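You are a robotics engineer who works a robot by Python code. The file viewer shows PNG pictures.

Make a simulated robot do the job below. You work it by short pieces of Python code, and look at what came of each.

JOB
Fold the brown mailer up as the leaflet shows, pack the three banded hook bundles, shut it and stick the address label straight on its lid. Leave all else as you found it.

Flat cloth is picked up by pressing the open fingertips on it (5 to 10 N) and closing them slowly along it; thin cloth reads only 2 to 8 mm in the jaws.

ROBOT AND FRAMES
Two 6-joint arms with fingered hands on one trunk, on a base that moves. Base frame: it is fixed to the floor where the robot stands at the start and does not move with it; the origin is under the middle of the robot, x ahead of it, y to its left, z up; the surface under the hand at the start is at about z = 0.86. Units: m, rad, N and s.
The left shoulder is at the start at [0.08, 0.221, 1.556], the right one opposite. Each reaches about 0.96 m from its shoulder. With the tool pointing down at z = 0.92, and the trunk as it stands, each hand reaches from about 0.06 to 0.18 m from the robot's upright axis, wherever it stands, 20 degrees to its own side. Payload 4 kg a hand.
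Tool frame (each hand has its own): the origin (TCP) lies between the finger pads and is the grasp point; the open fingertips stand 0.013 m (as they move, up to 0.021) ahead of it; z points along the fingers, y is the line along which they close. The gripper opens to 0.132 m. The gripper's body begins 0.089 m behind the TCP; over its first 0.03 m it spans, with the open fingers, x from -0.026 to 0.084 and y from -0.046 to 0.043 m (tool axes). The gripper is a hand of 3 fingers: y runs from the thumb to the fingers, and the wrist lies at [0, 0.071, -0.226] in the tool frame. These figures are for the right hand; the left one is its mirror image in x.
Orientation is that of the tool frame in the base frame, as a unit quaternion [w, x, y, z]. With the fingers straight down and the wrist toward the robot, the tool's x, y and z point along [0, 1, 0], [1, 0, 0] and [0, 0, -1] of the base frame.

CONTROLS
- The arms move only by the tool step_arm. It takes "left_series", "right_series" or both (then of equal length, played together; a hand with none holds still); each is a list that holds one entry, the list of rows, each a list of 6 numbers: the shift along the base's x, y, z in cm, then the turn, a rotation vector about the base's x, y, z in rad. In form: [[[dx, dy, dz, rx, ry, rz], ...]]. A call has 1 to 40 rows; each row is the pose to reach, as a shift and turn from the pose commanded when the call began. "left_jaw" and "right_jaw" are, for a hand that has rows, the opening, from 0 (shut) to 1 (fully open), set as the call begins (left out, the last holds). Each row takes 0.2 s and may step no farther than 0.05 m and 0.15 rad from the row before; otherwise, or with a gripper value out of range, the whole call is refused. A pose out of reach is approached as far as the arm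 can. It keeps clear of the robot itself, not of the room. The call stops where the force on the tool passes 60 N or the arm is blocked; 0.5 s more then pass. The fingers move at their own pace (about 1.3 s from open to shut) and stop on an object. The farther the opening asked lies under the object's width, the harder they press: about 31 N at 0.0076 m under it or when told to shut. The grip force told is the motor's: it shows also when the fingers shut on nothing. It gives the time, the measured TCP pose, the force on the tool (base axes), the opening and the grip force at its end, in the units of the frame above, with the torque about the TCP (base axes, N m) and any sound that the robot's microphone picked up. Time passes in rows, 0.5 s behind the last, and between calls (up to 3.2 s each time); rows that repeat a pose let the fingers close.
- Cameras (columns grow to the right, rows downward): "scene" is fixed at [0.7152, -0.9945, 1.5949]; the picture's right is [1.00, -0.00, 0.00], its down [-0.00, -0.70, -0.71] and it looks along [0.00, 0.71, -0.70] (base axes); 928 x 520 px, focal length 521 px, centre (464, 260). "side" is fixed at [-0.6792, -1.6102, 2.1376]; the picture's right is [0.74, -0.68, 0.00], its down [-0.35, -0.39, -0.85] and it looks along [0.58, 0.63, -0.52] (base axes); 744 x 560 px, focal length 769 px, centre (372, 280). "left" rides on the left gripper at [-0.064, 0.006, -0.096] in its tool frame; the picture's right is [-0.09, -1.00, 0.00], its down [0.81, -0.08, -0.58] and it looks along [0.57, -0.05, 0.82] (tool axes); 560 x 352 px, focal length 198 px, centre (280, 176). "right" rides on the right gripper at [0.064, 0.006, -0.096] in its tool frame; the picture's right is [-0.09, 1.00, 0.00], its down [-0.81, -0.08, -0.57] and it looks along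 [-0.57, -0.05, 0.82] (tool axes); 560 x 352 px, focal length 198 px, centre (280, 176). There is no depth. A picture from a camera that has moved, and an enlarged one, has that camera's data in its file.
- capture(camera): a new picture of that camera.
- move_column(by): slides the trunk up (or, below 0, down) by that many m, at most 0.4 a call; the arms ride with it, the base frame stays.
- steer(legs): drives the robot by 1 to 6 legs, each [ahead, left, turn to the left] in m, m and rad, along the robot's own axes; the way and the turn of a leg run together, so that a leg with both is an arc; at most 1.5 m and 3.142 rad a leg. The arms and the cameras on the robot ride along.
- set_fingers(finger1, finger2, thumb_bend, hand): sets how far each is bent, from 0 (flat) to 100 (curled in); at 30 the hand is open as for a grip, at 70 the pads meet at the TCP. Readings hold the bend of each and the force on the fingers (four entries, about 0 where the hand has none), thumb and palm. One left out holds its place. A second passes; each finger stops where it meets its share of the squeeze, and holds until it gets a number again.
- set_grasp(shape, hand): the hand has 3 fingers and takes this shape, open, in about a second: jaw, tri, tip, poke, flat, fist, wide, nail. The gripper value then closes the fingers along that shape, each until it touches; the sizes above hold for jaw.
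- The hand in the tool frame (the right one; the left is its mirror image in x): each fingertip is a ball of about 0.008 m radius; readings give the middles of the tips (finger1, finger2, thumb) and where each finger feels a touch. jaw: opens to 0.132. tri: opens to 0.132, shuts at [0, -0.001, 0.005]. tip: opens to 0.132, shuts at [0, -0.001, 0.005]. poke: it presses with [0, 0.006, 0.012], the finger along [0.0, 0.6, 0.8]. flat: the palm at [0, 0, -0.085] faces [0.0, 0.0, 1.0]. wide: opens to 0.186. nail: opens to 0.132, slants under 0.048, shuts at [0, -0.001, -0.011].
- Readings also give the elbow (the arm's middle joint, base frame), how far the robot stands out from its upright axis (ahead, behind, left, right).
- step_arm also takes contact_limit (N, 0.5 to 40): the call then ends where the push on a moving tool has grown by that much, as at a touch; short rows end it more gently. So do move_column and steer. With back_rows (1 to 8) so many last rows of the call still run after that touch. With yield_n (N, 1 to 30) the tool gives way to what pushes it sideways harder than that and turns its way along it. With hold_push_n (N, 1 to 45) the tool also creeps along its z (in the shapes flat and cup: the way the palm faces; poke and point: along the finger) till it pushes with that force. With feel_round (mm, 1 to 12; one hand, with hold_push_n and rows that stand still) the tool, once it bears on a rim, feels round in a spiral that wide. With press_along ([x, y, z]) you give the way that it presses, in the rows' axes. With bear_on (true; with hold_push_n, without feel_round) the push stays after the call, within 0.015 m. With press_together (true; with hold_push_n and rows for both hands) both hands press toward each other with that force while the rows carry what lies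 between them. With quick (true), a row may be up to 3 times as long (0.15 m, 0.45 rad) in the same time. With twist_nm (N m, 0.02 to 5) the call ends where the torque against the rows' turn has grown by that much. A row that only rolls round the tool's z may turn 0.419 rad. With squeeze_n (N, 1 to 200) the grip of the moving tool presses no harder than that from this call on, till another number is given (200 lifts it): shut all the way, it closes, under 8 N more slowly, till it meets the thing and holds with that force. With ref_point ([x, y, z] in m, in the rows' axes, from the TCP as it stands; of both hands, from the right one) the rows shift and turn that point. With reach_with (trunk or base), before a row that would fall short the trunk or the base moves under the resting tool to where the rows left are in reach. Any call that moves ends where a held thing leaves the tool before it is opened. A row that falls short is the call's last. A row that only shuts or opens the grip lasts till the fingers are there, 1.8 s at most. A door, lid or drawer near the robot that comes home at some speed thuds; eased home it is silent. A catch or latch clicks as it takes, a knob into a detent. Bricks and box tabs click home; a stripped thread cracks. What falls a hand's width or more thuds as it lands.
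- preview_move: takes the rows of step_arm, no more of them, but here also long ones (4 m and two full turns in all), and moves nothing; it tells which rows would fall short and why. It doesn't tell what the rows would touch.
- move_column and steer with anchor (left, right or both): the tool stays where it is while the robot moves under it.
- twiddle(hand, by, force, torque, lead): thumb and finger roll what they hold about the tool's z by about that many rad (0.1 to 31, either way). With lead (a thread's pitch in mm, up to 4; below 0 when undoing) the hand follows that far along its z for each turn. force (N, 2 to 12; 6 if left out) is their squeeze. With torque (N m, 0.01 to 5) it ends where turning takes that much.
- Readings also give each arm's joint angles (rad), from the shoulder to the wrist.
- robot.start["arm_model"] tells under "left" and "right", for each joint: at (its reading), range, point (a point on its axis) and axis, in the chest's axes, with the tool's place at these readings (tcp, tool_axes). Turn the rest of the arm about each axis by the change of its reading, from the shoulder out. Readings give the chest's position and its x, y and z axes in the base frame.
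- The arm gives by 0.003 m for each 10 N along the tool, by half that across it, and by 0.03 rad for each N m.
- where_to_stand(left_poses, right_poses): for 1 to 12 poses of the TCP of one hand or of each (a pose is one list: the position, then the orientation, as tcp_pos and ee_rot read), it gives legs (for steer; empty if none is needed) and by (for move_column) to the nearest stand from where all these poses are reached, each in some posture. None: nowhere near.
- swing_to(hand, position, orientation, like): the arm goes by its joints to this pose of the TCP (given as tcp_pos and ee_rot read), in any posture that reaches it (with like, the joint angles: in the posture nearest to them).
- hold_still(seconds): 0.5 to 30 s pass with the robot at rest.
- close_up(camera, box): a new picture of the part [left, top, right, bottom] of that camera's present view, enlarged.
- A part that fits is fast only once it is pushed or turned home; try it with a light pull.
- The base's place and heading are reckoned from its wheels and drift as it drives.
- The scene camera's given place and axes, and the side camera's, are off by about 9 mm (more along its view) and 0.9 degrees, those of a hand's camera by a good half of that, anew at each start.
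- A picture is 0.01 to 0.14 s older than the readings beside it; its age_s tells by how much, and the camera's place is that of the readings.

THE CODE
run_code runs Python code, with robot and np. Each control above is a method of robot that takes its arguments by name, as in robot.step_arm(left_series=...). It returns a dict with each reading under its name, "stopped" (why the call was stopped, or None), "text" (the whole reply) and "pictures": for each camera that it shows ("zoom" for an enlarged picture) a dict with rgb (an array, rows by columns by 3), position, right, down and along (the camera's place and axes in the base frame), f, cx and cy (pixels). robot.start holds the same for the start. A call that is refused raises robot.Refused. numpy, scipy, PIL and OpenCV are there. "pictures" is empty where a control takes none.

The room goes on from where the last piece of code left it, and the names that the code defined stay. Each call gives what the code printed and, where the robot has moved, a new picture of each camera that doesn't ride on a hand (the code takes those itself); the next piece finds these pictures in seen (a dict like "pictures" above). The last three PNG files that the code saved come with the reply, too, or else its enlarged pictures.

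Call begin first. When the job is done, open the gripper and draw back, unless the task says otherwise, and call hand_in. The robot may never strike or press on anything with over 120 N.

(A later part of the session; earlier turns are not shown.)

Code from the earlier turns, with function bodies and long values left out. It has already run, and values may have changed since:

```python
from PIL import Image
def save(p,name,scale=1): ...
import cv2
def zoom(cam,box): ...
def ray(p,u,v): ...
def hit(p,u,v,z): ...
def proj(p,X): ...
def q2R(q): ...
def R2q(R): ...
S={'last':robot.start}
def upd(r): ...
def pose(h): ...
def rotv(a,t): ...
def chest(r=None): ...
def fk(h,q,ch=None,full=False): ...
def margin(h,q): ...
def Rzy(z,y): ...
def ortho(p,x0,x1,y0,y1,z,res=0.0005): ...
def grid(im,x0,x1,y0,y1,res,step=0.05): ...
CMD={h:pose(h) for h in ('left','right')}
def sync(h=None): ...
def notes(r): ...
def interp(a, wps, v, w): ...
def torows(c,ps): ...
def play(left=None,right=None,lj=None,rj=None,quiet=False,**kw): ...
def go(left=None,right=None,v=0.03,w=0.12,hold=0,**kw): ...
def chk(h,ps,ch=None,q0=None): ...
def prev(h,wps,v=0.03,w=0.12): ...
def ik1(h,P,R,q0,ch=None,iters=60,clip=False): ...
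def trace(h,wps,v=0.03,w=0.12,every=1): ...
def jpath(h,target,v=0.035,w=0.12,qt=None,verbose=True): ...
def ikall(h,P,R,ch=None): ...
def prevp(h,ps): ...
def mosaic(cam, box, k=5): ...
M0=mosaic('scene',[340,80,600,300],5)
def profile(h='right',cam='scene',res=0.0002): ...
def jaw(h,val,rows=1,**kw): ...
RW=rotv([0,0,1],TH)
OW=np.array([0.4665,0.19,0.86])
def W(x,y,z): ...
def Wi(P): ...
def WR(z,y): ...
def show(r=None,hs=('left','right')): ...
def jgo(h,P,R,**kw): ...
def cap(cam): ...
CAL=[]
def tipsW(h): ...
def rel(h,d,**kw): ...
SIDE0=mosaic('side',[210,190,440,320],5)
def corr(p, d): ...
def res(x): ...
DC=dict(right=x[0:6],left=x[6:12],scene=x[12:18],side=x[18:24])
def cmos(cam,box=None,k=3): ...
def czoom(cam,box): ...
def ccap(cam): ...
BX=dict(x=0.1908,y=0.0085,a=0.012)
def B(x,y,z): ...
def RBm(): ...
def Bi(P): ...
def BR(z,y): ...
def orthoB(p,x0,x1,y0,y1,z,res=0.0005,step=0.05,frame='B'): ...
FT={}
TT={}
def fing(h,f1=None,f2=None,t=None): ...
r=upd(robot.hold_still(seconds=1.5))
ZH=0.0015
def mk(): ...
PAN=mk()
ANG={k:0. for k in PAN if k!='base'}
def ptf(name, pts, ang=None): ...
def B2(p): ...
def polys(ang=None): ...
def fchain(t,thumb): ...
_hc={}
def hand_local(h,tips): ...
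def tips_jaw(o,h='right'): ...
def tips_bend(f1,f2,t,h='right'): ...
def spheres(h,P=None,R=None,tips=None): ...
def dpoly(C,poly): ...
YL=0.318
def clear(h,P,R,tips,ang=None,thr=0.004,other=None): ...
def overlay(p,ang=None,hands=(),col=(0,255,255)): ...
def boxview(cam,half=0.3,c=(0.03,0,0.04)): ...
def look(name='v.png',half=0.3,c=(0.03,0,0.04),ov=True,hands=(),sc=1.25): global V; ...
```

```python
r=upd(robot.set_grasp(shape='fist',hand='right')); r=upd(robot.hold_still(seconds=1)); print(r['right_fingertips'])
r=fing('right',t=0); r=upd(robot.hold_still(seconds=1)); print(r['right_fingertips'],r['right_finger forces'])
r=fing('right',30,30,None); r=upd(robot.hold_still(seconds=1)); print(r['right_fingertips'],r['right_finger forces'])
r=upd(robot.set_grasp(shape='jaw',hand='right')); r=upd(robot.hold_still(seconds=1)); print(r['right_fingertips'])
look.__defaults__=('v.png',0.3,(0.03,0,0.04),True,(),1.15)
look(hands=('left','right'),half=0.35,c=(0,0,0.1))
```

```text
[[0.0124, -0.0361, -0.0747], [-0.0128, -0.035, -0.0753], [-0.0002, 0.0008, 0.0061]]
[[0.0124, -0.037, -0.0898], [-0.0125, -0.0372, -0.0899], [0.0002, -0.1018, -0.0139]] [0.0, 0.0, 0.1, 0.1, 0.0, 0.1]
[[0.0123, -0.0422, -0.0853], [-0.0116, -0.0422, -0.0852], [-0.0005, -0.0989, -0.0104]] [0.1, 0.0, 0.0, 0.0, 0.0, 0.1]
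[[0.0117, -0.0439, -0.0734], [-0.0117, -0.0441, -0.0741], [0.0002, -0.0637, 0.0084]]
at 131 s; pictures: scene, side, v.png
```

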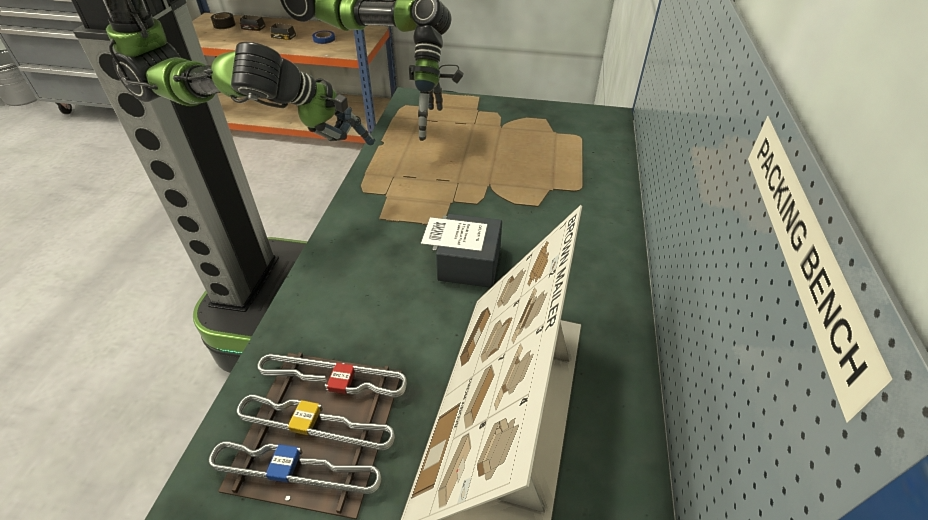

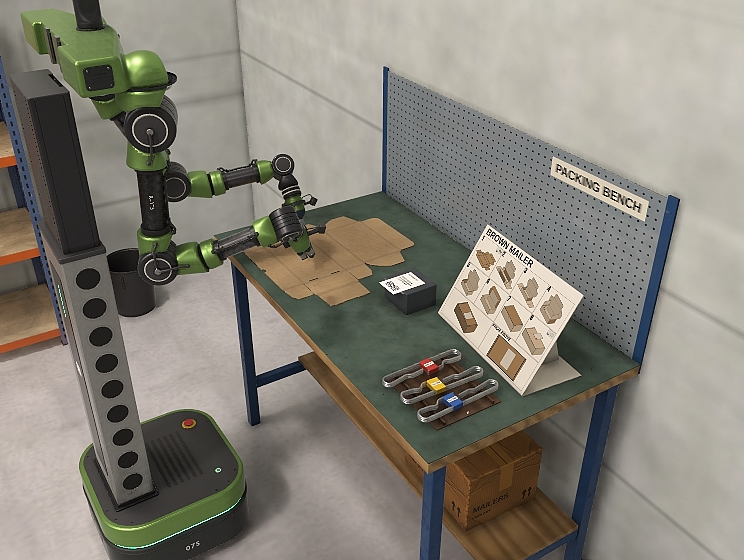

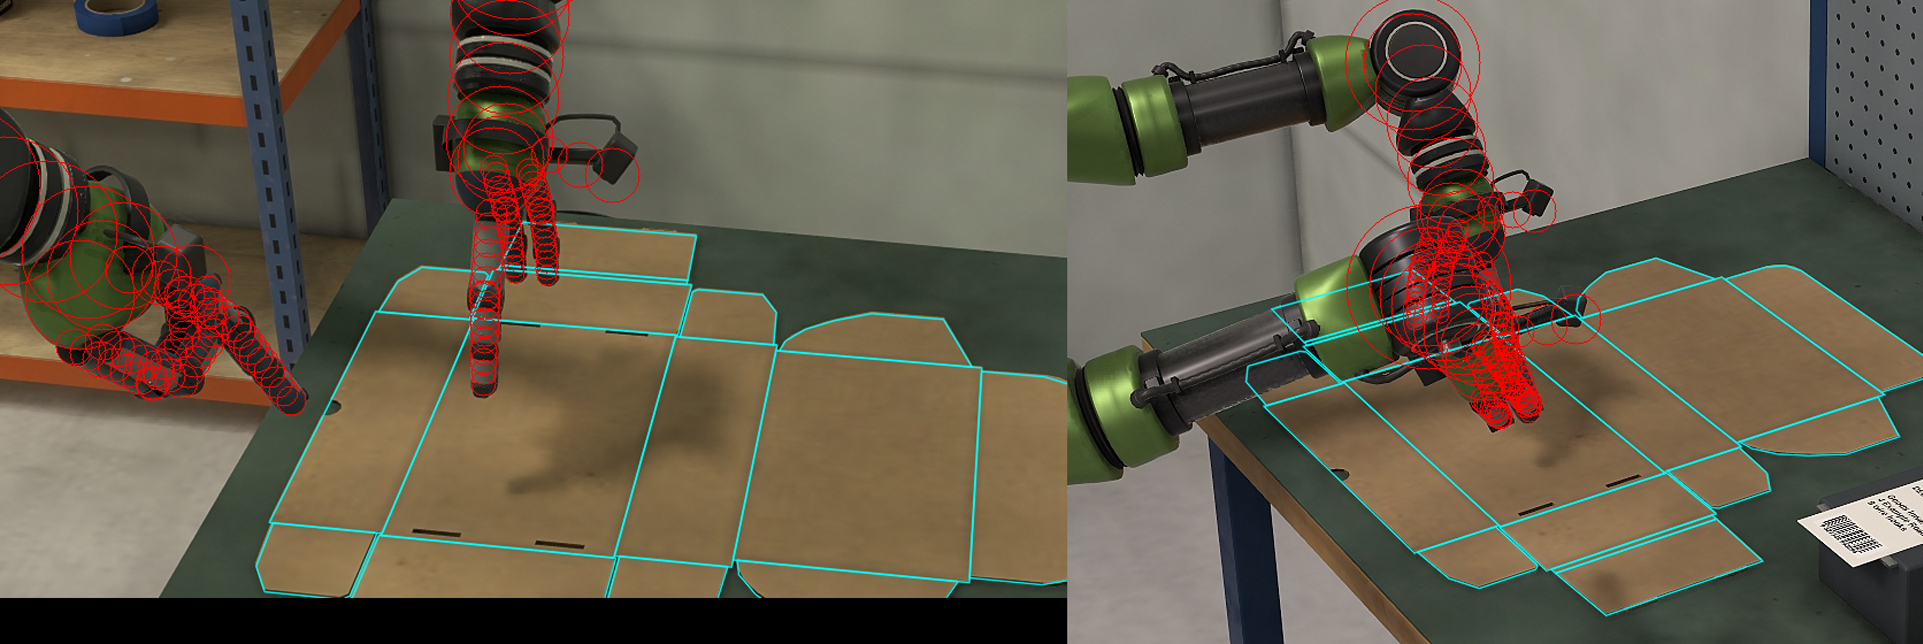

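```python
def st(h='right'):
    r=S['last']; print(r[h+'_fingertips'],r[h+'_bend'],r[h+'_finger forces'],r[h+'_grip_force'],r.get(h+'_touch'))
st()
r=upd(robot.set_grasp(shape='wide',hand='right')); notes(r); r=upd(robot.hold_still(seconds=2)); st()
r=fing('right',0,0,0); r=upd(robot.hold_still(seconds=2)); st()
P,R=pose('right'); c=proj(corr(robot.start['pictures']['scene'],DC['scene']),P-0.05*R[:,2])
save(czoom('scene',[c[0]-70,c[1]-40,c[0]+70,c[1]+40]),'f1.png')
save(cap('right'),'f2.png',2)
```

```text
[[0.0117, -0.0439, -0.0734], [-0.0117, -0.0441, -0.0741], [0.0002, -0.0637, 0.0084]] [100.0, 100.0, 30.0] [0.0, 0.0, 0.0, 0.0, 0.0, 0.0] 0.1 None
[[0.0119, -0.0468, -0.0778], [-0.0129, -0.0466, -0.0769], [-0.0001, -0.0823, 0.0007]] [100.0, 100.0, 23.0] [0.1, 0.0, 0.0, 0.0, 0.0, 0.0] 0.0 None
[[0.0118, -0.046, -0.0806], [-0.0113, -0.0456, -0.0813], [-0.0007, -0.0968, -0.0086]] [100.0, 100.0, 6.0] [0.1, 0.0, 0.1, 0.0, 0.0, 0.0] 0.1 None
at 138 s; pictures: scene, side, f1.png, f2.png
```

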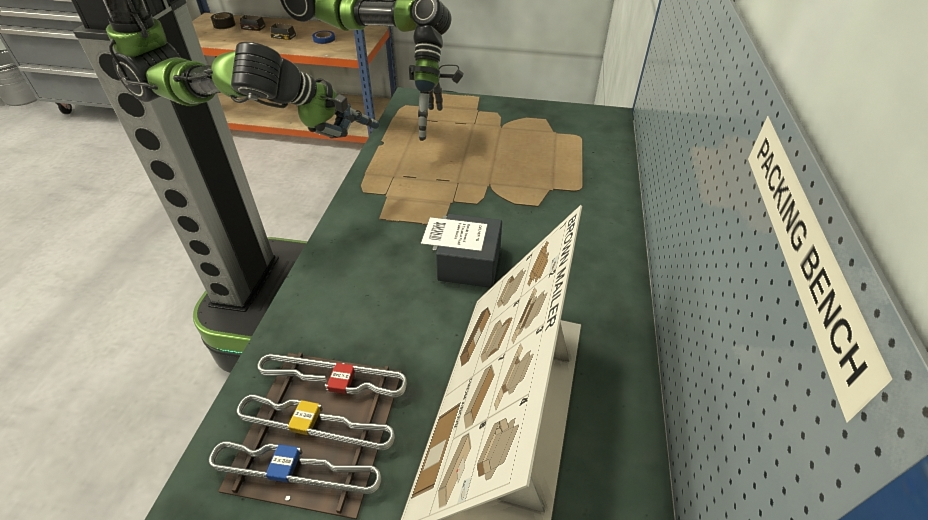

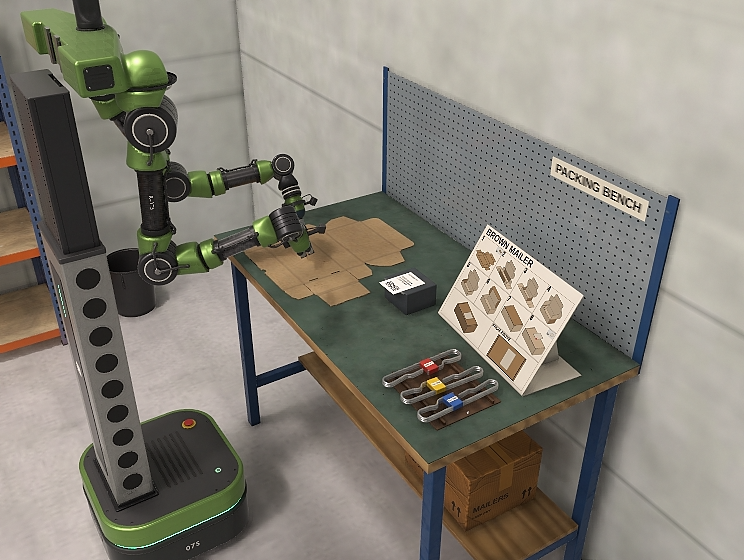

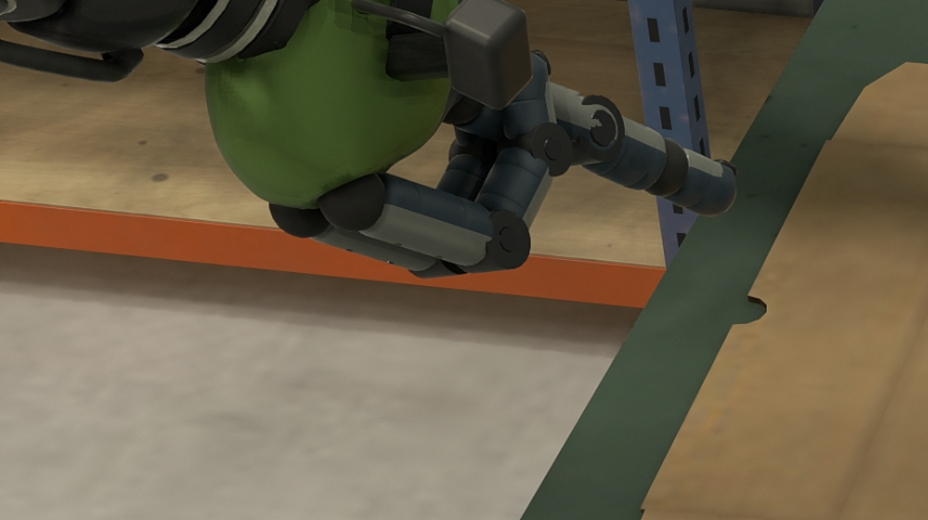

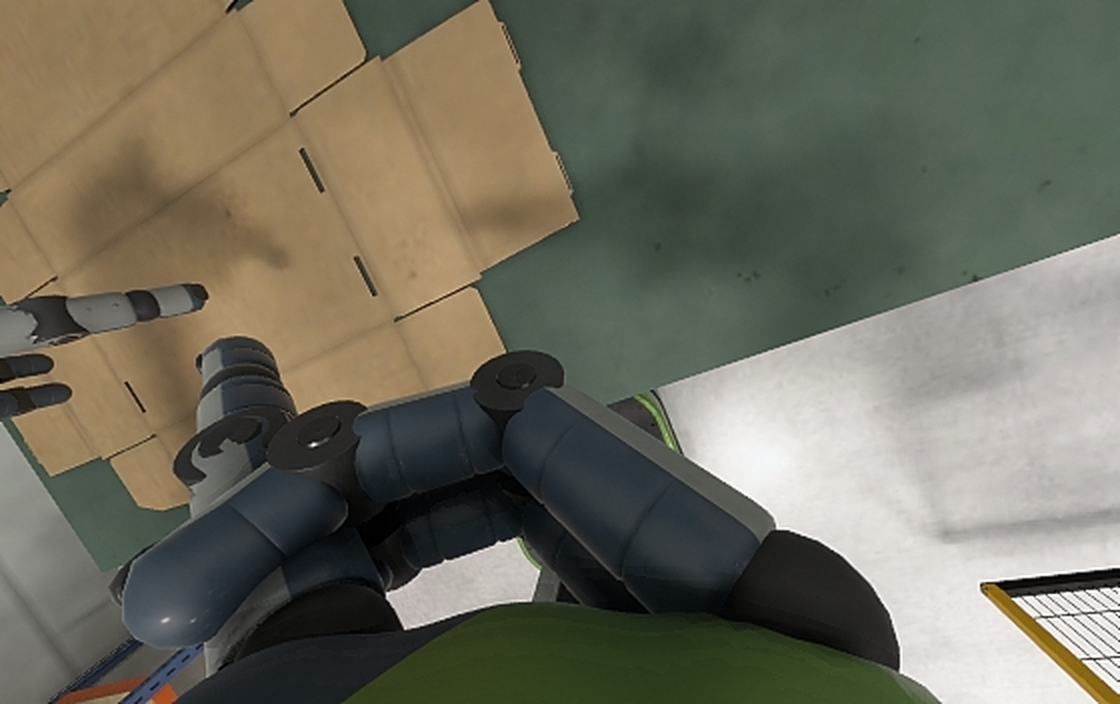

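```python
def free(h='right'): return min(S['last'][h+'_fingertips'][0][1],S['last'][h+'_fingertips'][1][1])>-0.028
r=fing('right',100,100,0); r=upd(robot.hold_still(seconds=2)); st()
if not free():
    r=fing('right',85,85,0); r=upd(robot.hold_still(seconds=2)); st()
for k in range(3):
    if free(): break
    r=fing('right',None,None,45); st()
    r=fing('right',80,80,0); st()
```

```text
[[0.012, -0.0429, -0.0829], [-0.0119, -0.0423, -0.0832], [0.0004, -0.0974, -0.0084]] [100.0, 100.0, 6.0] [0.0, 0.0, 0.1, 0.0, 0.1, 0.0] 0.0 None
[[0.012, -0.0429, -0.0829], [-0.012, -0.0439, -0.0825], [0.0004, -0.0974, -0.0084]] [100.0, 100.0, 6.0] [0.1, 0.0, 0.0, 0.0, 0.0, 0.1] 0.1 None
[[0.0121, -0.0433, -0.0794], [-0.0118, -0.0443, -0.0799], [0.0001, -0.0464, 0.0043]] [100.0, 100.0, 44.0] [0.0, 0.0, 0.0, 0.0, 0.0, 0.0] 0.1 None
[[0.0123, -0.0436, -0.0806], [-0.0119, -0.0432, -0.0809], [-0.0001, -0.094, -0.0055]] [100.0, 100.0, 2.0] [0.0, 0.0, 0.0, 0.0, 0.1, 0.0] 0.0 None
[[0.012, -0.0426, -0.0802], [-0.0121, -0.0441, -0.0792], [0.0, -0.0499, 0.006]] [100.0, 100.0, 41.0] [0.0, 0.0, 0.0, 0.1, 0.0, 0.0] 0.1 None
[[0.0119, -0.0441, -0.0823], [-0.0114, -0.0457, -0.0811], [0.0, -0.0981, -0.0086]] [100.0, 100.0, 1.0] [0.1, 0.0, 0.0, 0.0, 0.1, 0.1] 0.0 None
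[[0.0121, -0.0427, -0.0807], [-0.012, -0.0437, -0.0797], [-0.0002, -0.0483, 0.0056]] [100.0, 100.0, 42.0] [0.0, 0.0, 0.0, 0.1, 0.1, 0.0] 0.0 None
[[0.0117, -0.0442, -0.0824], [-0.0122, -0.045, -0.0819], [0.0, -0.0961, -0.0082]] [100.0, 100.0, 10.0] [0.0, 0.1, 0.0, 0.0, 0.0, 0.0] 0.0 None
at 152 s; pictures: scene, side
```

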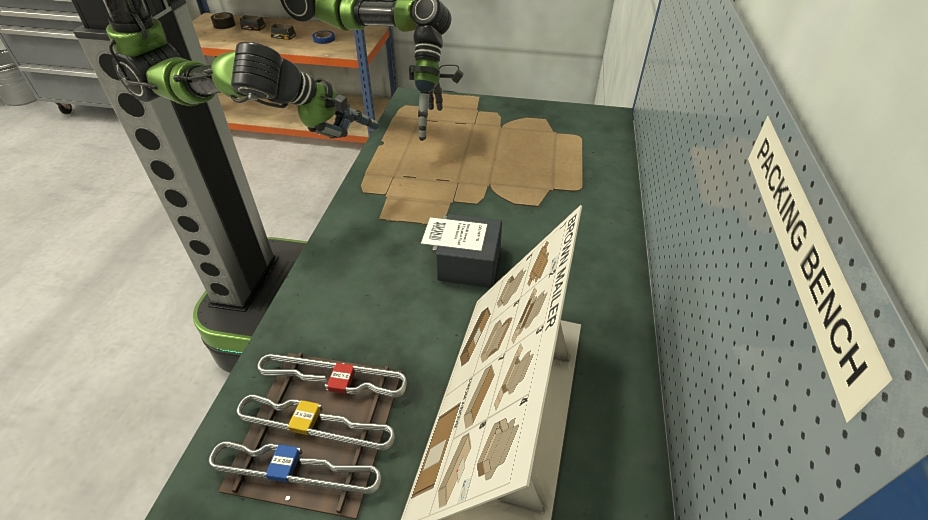

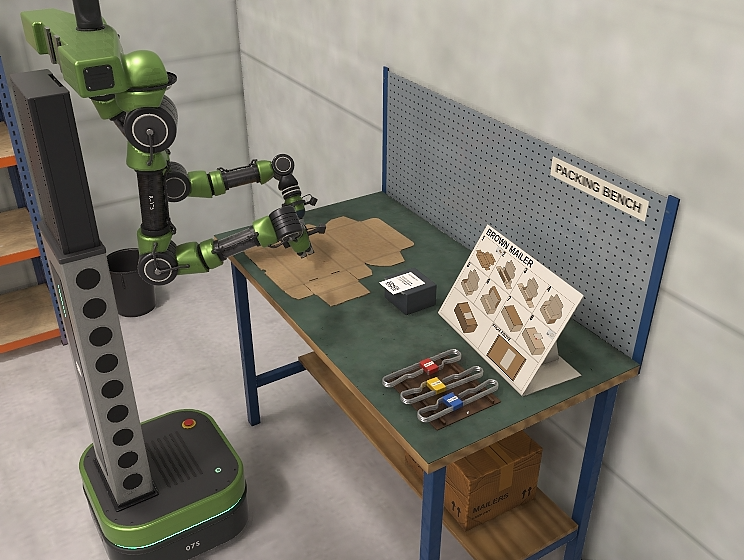

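```python
r=fing('right',None,None,100); r=upd(robot.hold_still(seconds=1)); st()
r=fing('right',0,0,None); st(); r=upd(robot.hold_still(seconds=3)); st()
r=fing('right',0,0,None); r=upd(robot.hold_still(seconds=2)); st()
save(cap('right'),'f2.png',2)
```

```text
[[0.0123, -0.0312, -0.0732], [-0.0121, -0.0311, -0.0727], [0.0005, 0.0226, -0.0219]] [100.0, 100.0, 100.0] [0.1, 0.0, 0.0, 0.0, 0.1, 0.0] 0.1 None
[[0.0123, -0.0312, -0.0732], [-0.0121, -0.0311, -0.0727], [0.0005, 0.0226, -0.0219]] [100.0, 100.0, 99.0] [0.0, 0.1, 0.0, 0.0, 0.0, 0.0] 0.1 None
[[0.0123, -0.0312, -0.0732], [-0.0121, -0.0311, -0.0727], [0.0005, 0.0226, -0.0219]] [100.0, 100.0, 99.0] [0.1, 0.0, 0.1, 0.0, 0.1, 0.0] 0.1 None
[[0.0123, -0.0312, -0.0732], [-0.0121, -0.0311, -0.0727], [0.0005, 0.0226, -0.0219]] [100.0, 100.0, 99.0] [0.0, 0.0, 0.0, 0.1, 0.1, 0.0] 0.1 None
at 162 s; pictures: scene, side, f2.png
```

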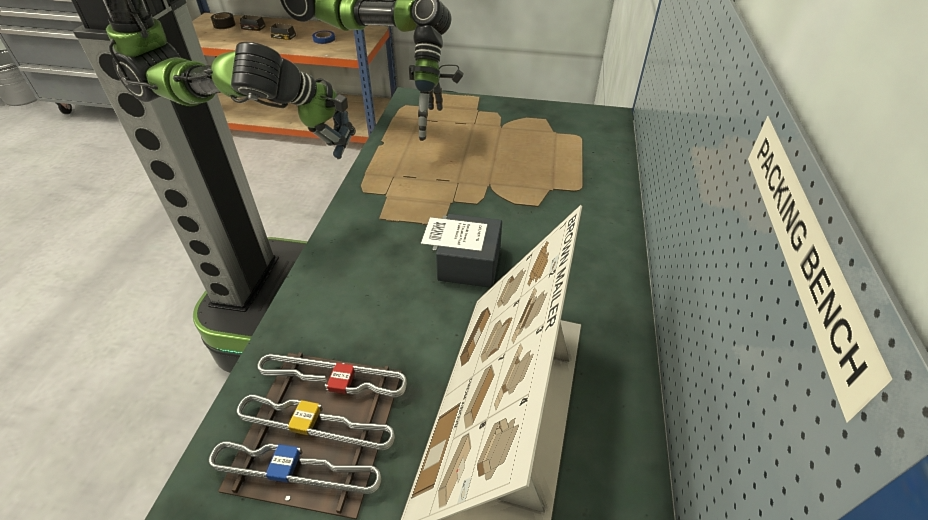

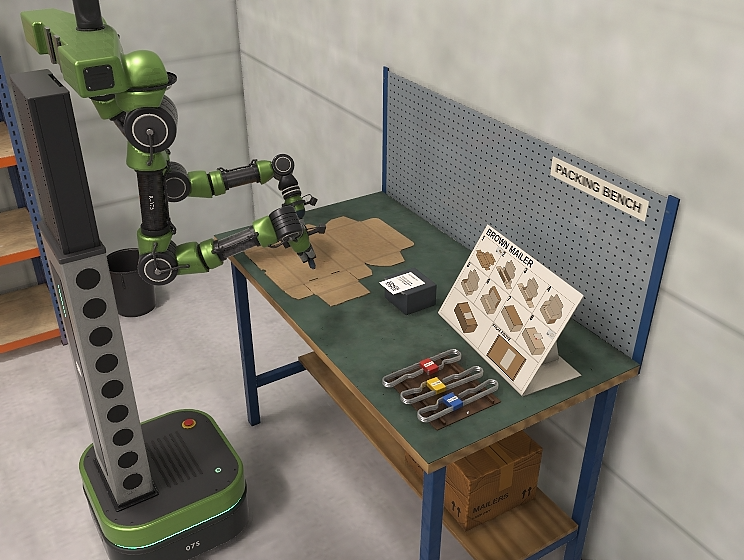

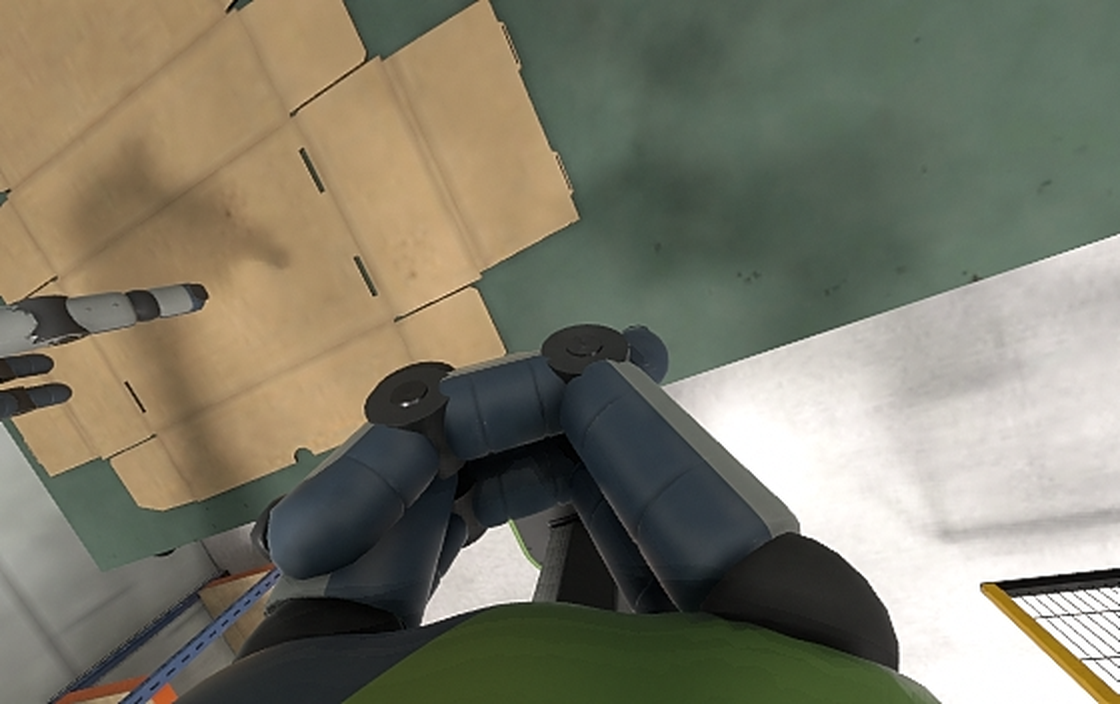

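```python
r=fing('right',None,None,0); st(); r=upd(robot.hold_still(seconds=2)); st()
if free() or S['last']['right_fingertips'][0][2]>-0.07:
    r=fing('right',30,30,None); r=upd(robot.hold_still(seconds=2)); st()
```

```text
[[0.013, -0.0396, -0.0795], [-0.0125, -0.0387, -0.0786], [-0.0003, -0.056, 0.0111]] [100.0, 100.0, 31.0] [0.0, 0.0, 0.0, 0.1, 0.0, 0.0] 0.0 None
[[0.0117, -0.0411, -0.0825], [-0.0114, -0.0415, -0.0833], [-0.0004, -0.0963, -0.0078]] [100.0, 100.0, 4.0] [0.0, 0.0, 0.0, 0.1, 0.1, 0.0] 0.0 None
at 165 s; pictures: scene, side
```

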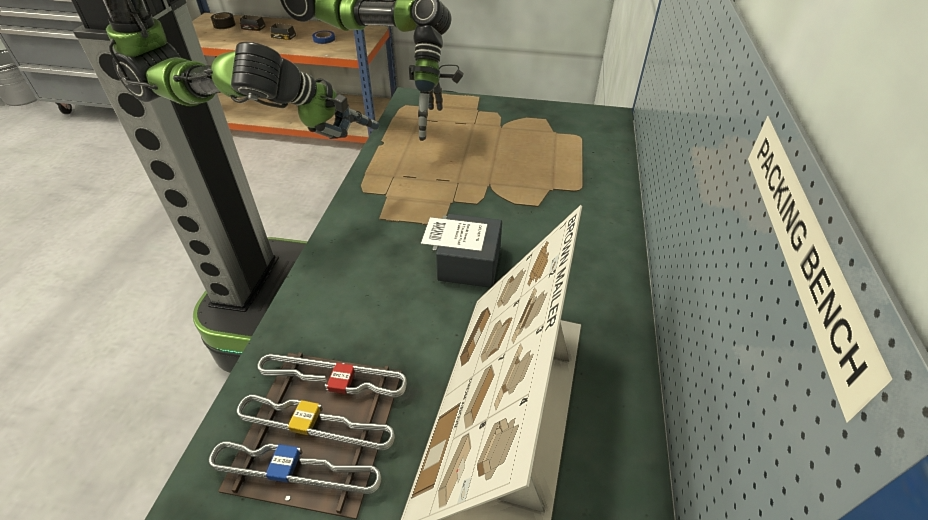

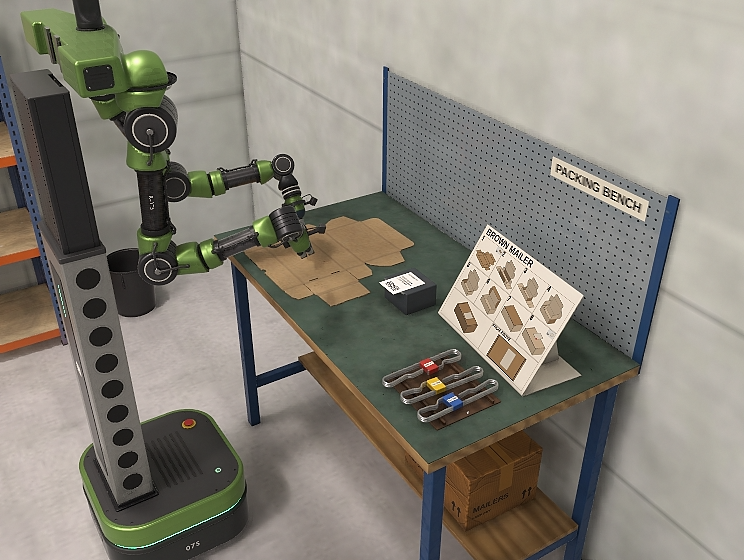

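```python
def shape(h,s,wait=0):
    r=upd(robot.set_grasp(shape=s,hand=h)); notes(r)
    if wait: r=upd(robot.hold_still(seconds=wait))
    return r
shape('right','fist',1.5); st()
shape('right','poke'); st()
for i in range(3): upd(robot.hold_still(seconds=1)); st()
if not free():
    shape('right','jaw'); st()
    for i in range(3): upd(robot.hold_still(seconds=1)); st()
```

```text
[[0.0127, -0.0352, -0.0784], [-0.0124, -0.036, -0.0754], [-0.0002, 0.014, 0.0004]] [100.0, 100.0, 70.0] [0.1, 0.1, 0.1, 0.0, 0.1, 0.0] 0.0 None
[[0.0115, -0.0172, -0.0426], [-0.0125, -0.0168, -0.0398], [0.0, 0.0392, -0.0178]] [97.0, 96.0, 70.0] [0.1, 0.0, 0.0, 0.0, 0.0, 0.0] 0.0 None
[[0.0115, -0.0172, -0.0426], [-0.0121, -0.0161, -0.0399], [-0.0006, 0.0401, -0.0176]] [97.0, 96.0, 70.0] [0.0, 0.1, 0.0, 0.1, 0.1, 0.1] 0.2 None
[[0.0115, -0.0172, -0.0426], [-0.0117, -0.0163, -0.0414], [-0.0006, 0.0401, -0.0176]] [97.0, 96.0, 70.0] [0.0, 0.0, 0.0, 0.0, 0.1, 0.1] 0.1 None
[[0.0116, -0.0168, -0.0417], [-0.0117, -0.0163, -0.0414], [-0.0006, 0.0401, -0.0176]] [97.0, 96.0, 70.0] [0.1, 0.1, 0.0, 0.0, 0.0, 0.0] 0.0 None
at 173 s; pictures: scene, side
```

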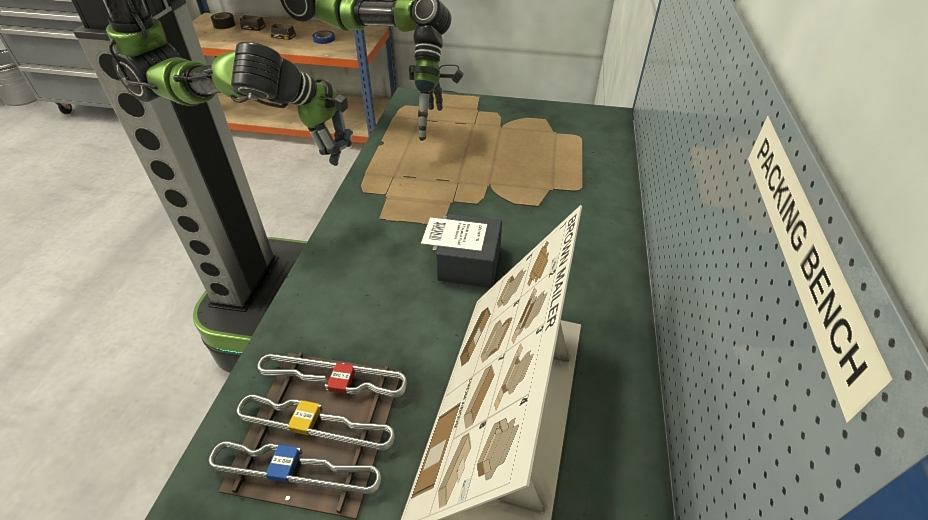

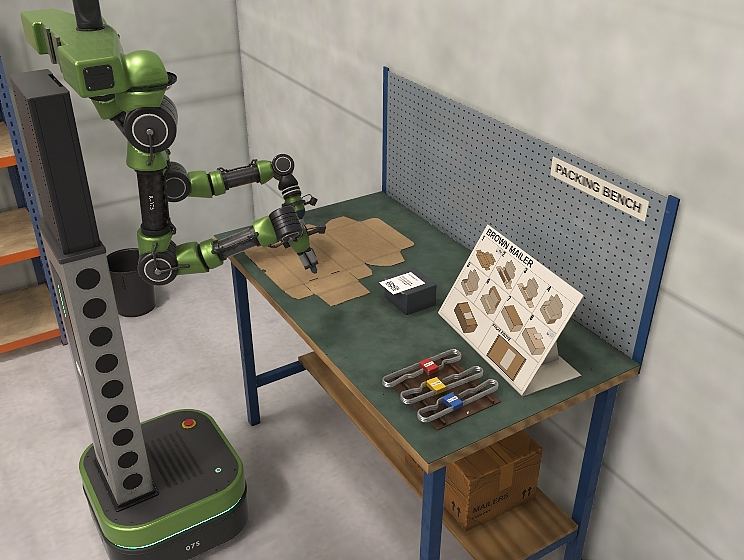

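```python
shape('right','jaw'); st()
for i in range(3): upd(robot.hold_still(seconds=1)); st()
```

```text
[[0.0123, 0.062, 0.0088], [-0.0125, 0.0631, 0.0087], [-0.0004, -0.0627, 0.0081]] [37.0, 36.0, 31.0] [0.0, 0.0, 0.0, 0.0, 0.0, 0.0] 0.1 None
[[0.0119, 0.0734, 0.0062], [-0.0119, 0.0739, 0.0045], [-0.0002, -0.0756, 0.0042]] [30.0, 30.0, 30.0] [0.0, 0.1, 0.0, 0.1, 0.0, 0.1] 0.1 None
[[0.0119, 0.0734, 0.0062], [-0.0119, 0.0739, 0.0045], [-0.0002, -0.0756, 0.0042]] [30.0, 30.0, 30.0] [0.0, 0.1, 0.0, 0.1, 0.0, 0.0] 0.0 None
[[0.0119, 0.0734, 0.0062], [-0.0119, 0.0739, 0.0045], [-0.0002, -0.0756, 0.0042]] [30.0, 30.0, 30.0] [0.0, 0.1, 0.0, 0.0, 0.1, 0.0] 0.1 None
at 177 s; pictures: scene, side
```

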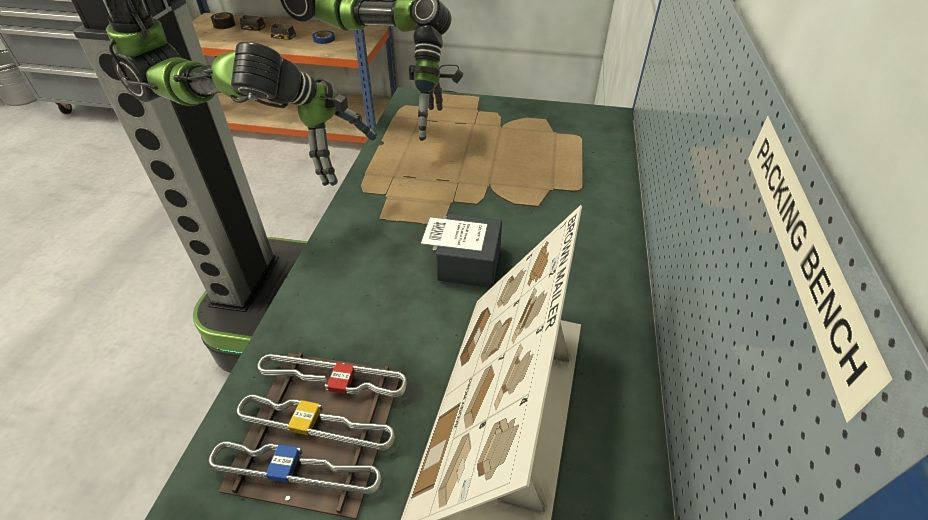

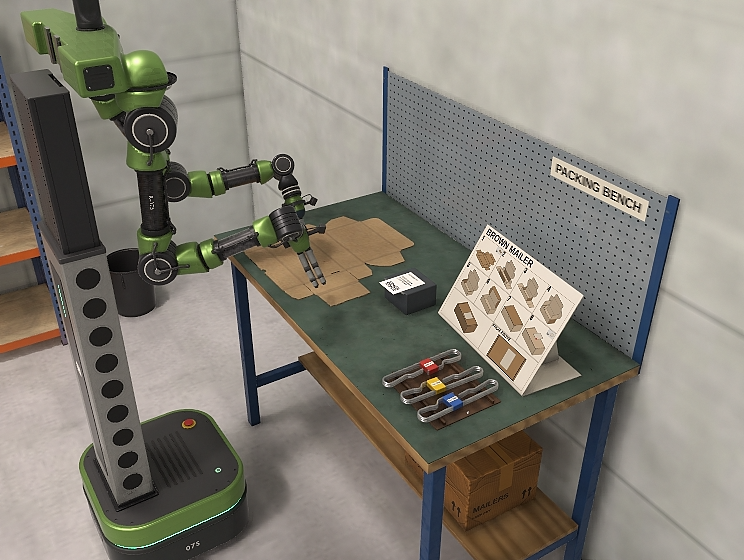

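```python
def relB(h,d,**kw): return go(**{h:(CMD[h][0]+RBm()@np.array(d,float),None)},**kw)
def F(h): return RW.T@np.array(S['last'][h+'_force'])
def tipsB(h):
    P,R=pose(h); return np.array([Bi(P+R@np.array(t)) for t in S['last'][h+'_fingertips']])
r=go(left=(B(0.04,0.0,0.03),BR((0,0,-1),(0,1,0))))
r=relB('left',[0,0,-0.02],v=0.002,contact_limit=4.0); print(tipsB('left'),r['left_finger forces'])
r=relB('left',[0,0,-0.0005],hold=2); print(r['left_finger forces'])
r=relB('left',[-0.02,0.015,0],v=0.005); print(r['left_finger forces'])
look()
```

```text
left pW [0.2341 0.0072 0.0319] y [-0.01  1.   -0.  ] z [ 0. -0. -1.] FW [0.4 0.2 0.4] op 0.1318 g 0.0
  >> stopped in row 10 (left hand): the force on the tool changed by as much as was asked; the commanded pose now lies on the row's line, as far along as the tool got
STOPPED: stopped in row 10 (left hand): the force on the tool changed by as much as was asked; the commanded pose now lies on the row's line, as far along as the tool got
left pW [0.2345 0.0078 0.0163] y [-0.01  1.   -0.  ] z [-0. -0. -1.] FW [-1.  -0.4  1.6] op 0.1318 g 0.1
[[ 0.0559  0.0733  0.011 ]
 [ 0.032   0.0735  0.0112]
 [ 0.0435 -0.0761  0.0127]] [1.1, 1.0, 0.0, 0.0, 0.4, 0.1]
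left pW [0.2324 0.0074 0.015 ] y [-0.01  1.    0.  ] z [ 0.  0. -1.] FW [ 0.6 -0.4  3.6] op 0.1315 g 0.1
[0.6, 1.8, 0.0, 0.0, 0.5, 0.1]
left pW [0.2147 0.0221 0.0143] y [-0.01  1.   -0.  ] z [ 0. -0. -1.] FW [ 0.4 -0.7  4.1] op 0.1312 g 0.0
[0.7, 1.3, 0.0, 0.0, 1.2, 0.0]
at 183 s; pictures: scene, side, v.png
```

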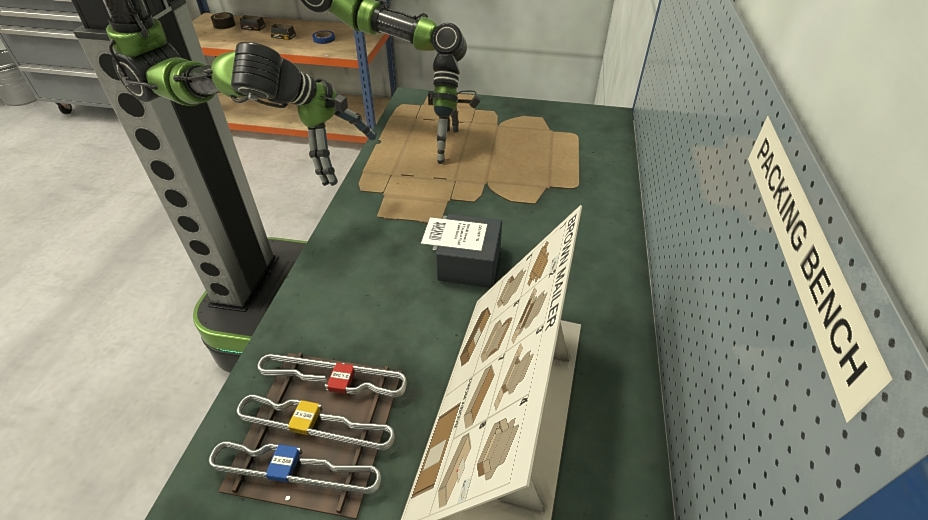

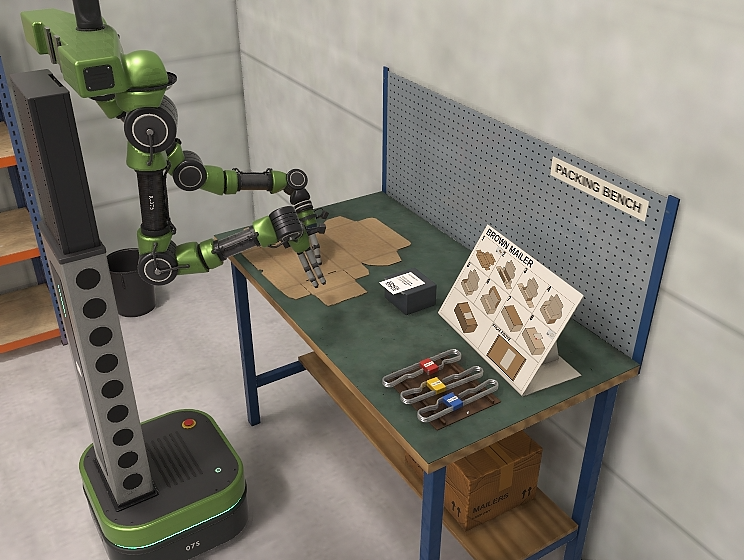

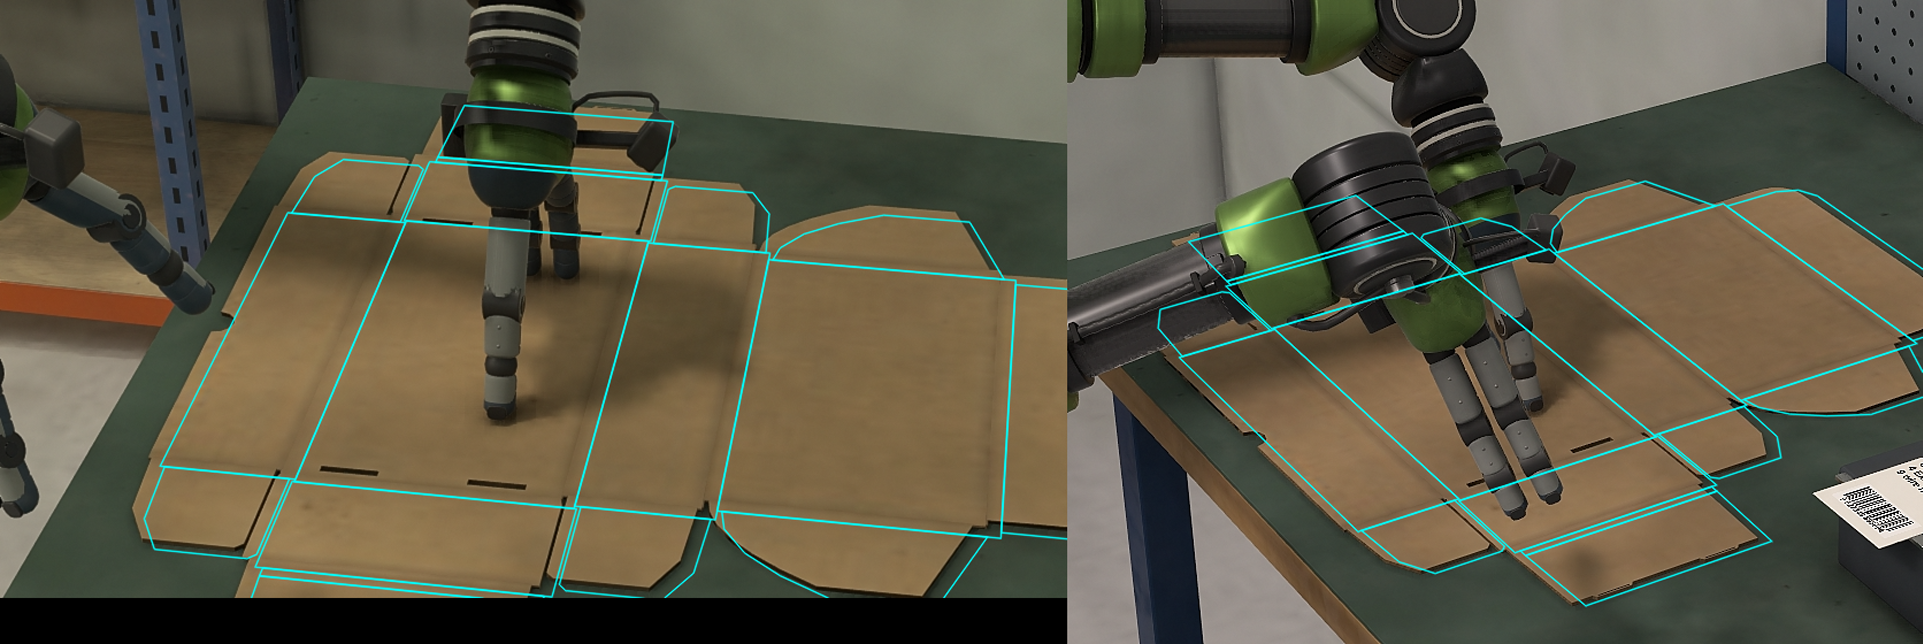

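```python
r=relB('left',[0,0,-0.0015],hold=2); print(r['left_finger forces'])
r=relB('left',[-0.052,0.028,0],v=0.005,hold=2); print(r['left_finger forces'],tipsB('left'))
def slotfit(guess=None,use=('RB','RF','LB','LF'),rad=0.014,pic=None):
    if guess: BX.update(guess)
    p=pic or czoom('scene',[340,90,520,200])
    SL=dict(RB=(.0403,-.134),RF=(-.0403,-.134),LB=(.0403,.134),LF=(-.0403,.134)); got={}
    for k in use:
        x,y=SL[k]; im=orthoB(p,x-.016-rad,x+.016+rad,y-rad,y+rad,0.003,0.0004,0).astype(float).sum(2)
        t=np.ones((int(.046/.0004)//2*2+1,31),np.float32); cy,cx=t.shape[0]//2,15; t[cy-39:cy+40,cx-5:cx+6]=0
        m=cv2.matchTemplate(im.astype('float32'),t,cv2.TM_CCOEFF_NORMED); _,s,_,l=cv2.minMaxLoc(m)
        if s>0.6: got[k]=Wi(B(x+.016+rad-(l[1]+cy+.5)*.0004,y+rad-(l[0]+cx+.5)*.0004,0))[:2]
    if len(got)>=2:
        A=np.array([SL[k] for k in got]); Q=np.array(list(got.values())); a,q=A-A.mean(0),Q-Q.mean(0)
        th=np.arctan2((a[:,0]*q[:,1]-a[:,1]*q[:,0]).sum(),(a*q).sum()); t=Q.mean(0)-rotv([0,0,1],th)[:2,:2]@A.mean(0)
        BX.update(x=float(t[0]),y=float(t[1]),a=float(th))
    print('slots',list(got),{k:round(v,4) for k,v in BX.items()})
slotfit(dict(x=0.131,y=0.049),rad=0.02); slotfit()
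look()
```

```text
left pW [0.2146 0.0224 0.014 ] y [-0.01  1.    0.  ] z [ 0.  0. -1.] FW [ 0.1 -1.8  4.9] op 0.1312 g 0.1
[1.6, 2.5, 0.0, 0.0, 1.5, 0.0]
left pW [0.1597 0.049  0.0143] y [-0.01  1.    0.  ] z [ 0.  0. -1.] FW [ 0.9 -1.3  6.3] op 0.1296 g 0.0
[0.8, 2.9, 0.0, 0.0, 1.7, 0.0] [[-0.0182  0.1153  0.009 ]
 [-0.0422  0.1148  0.0089]
 [-0.0314 -0.0342  0.0104]]
slots [] {'x': 0.131, 'y': 0.049, 'a': 0.012}
slots [] {'x': 0.131, 'y': 0.049, 'a': 0.012}
at 187 s; pictures: scene, side, v.png
```

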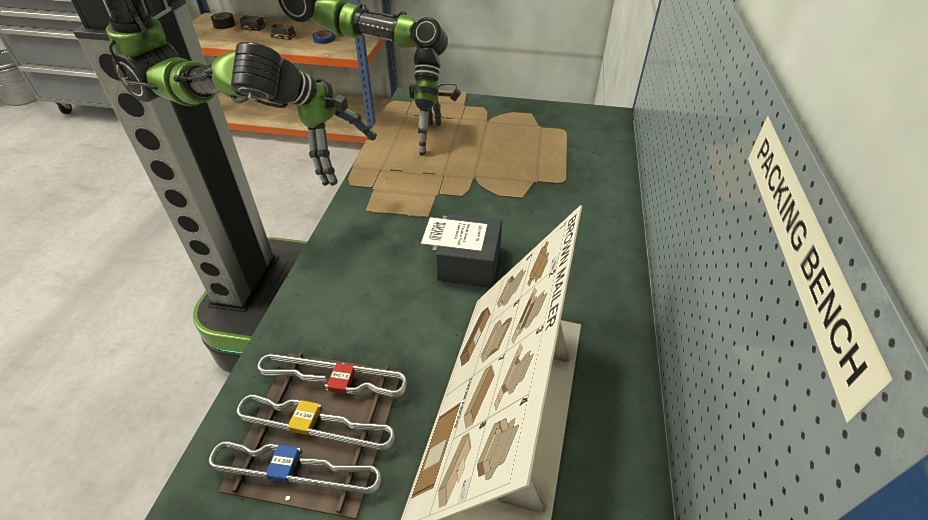

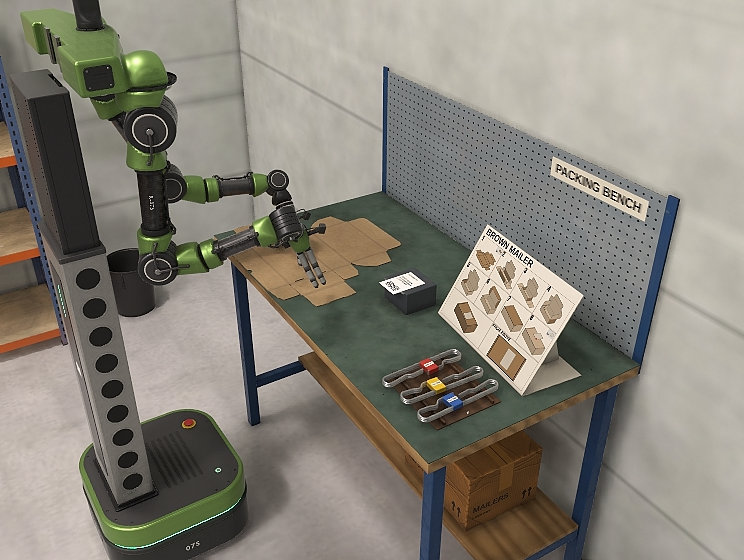

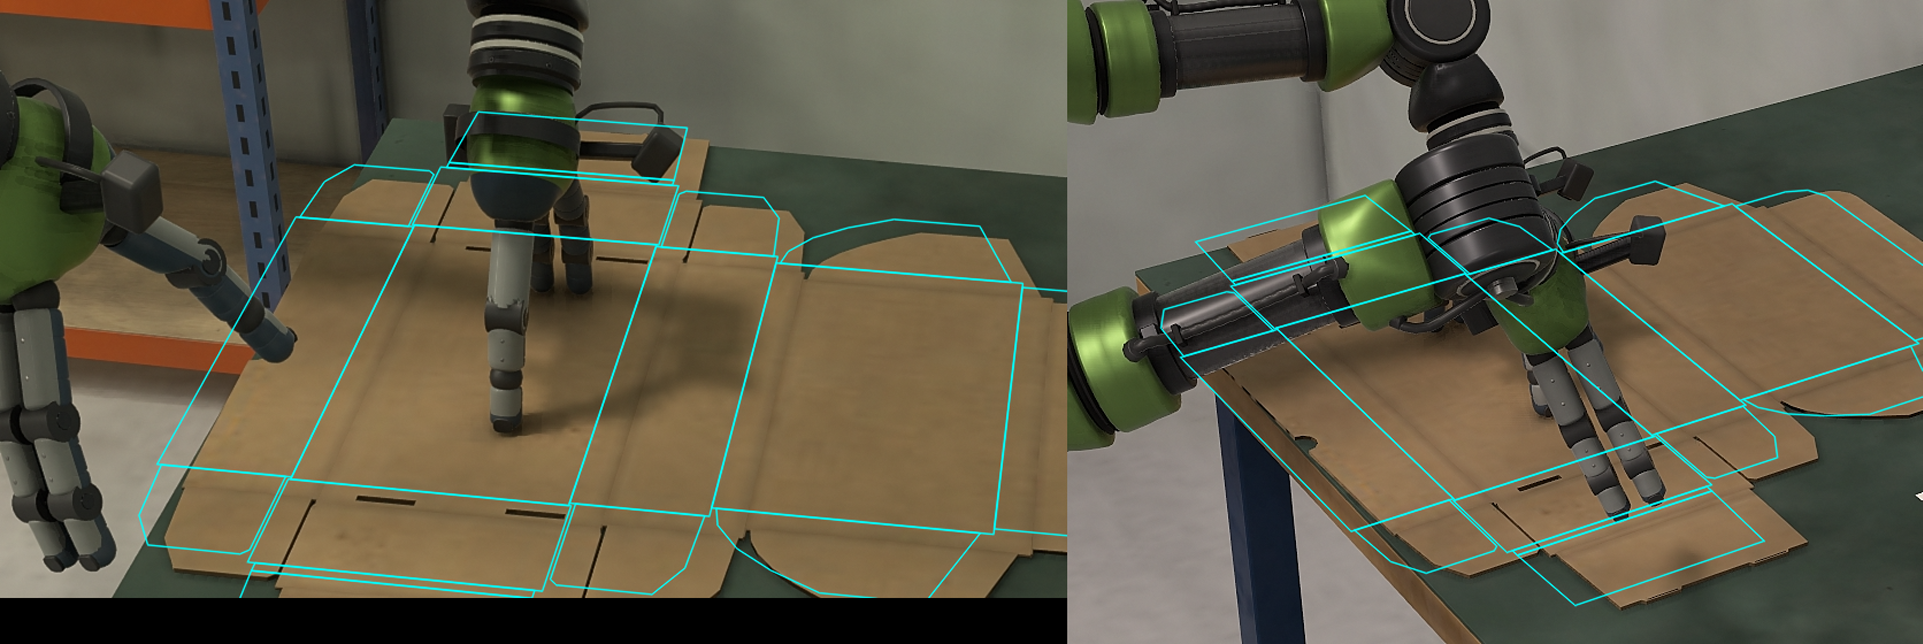

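```python
slotfit(dict(x=0.150,y=0.027),rad=0.015); slotfit()
def tri(*a):
    A=np.zeros((3,3)); b=np.zeros(3)
    for p,uv in a:
        d=ray(p,*uv); M=np.eye(3)-np.outer(d,d); A+=M; b+=M@p['position']
    X=np.linalg.solve(A,b); err=[np.linalg.norm(np.cross(X-p['position'],ray(p,*uv))) for p,uv in a]
    return Wi(X),round(max(err)*1000,1)
Ms=corr(M0,DC['scene']); Sd=corr(SIDE0,DC['side'])
def opx(u,v): return proj(M0,np.array([1.08-(v-.5)*0.0005,0.54-(u-.5)*0.0005,0.863]))
LAB={}
for n,o,s in (('lab BL',(1361,626),(1004,411)),('lab BR',(1525,656),(1076,466)),('lab FR',(1480,903),(917,521)),('lab FL',(1316,873),(847,463)),('disp BL',(1332,563),(1023,389)),('disp BR',(1587,608),(1131,472)),('disp FR',(1548,836),(985,526))):
    LAB[n]=tri((Ms,opx(*o)),(Sd,s)); print(n,LAB[n])
print(S['last']['left_touch'])
```

```text
slots ['RB', 'RF', 'LB'] {'x': 0.1515, 'y': 0.0305, 'a': 0.0124}
slots ['RB', 'RF', 'LB'] {'x': 0.1514, 'y': 0.0304, 'a': 0.0139}
lab BL (array([ 0.3676, -0.352 ,  0.0764]), np.float64(0.0))
lab BR (array([ 0.3669, -0.428 ,  0.077 ]), np.float64(0.2))
lab FR (array([ 0.2536, -0.4278,  0.0771]), np.float64(0.1))
lab FL (array([ 0.2543, -0.3519,  0.0767]), np.float64(0.1))
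disp BL (array([ 0.3935, -0.3345,  0.0757]), np.float64(0.7))
disp BR (array([ 0.3926, -0.4485,  0.0745]), np.float64(0.8))
disp FR (array([ 0.2875, -0.4483,  0.073 ]), np.float64(0.1))
[[-0.0115, 0.074, 0.0119], [0.0123, 0.0744, 0.0125], [-0.0011, -0.0749, 0.0111]]
at 187 s; pictures: 360_zoom.png, 361_zoom.png
```

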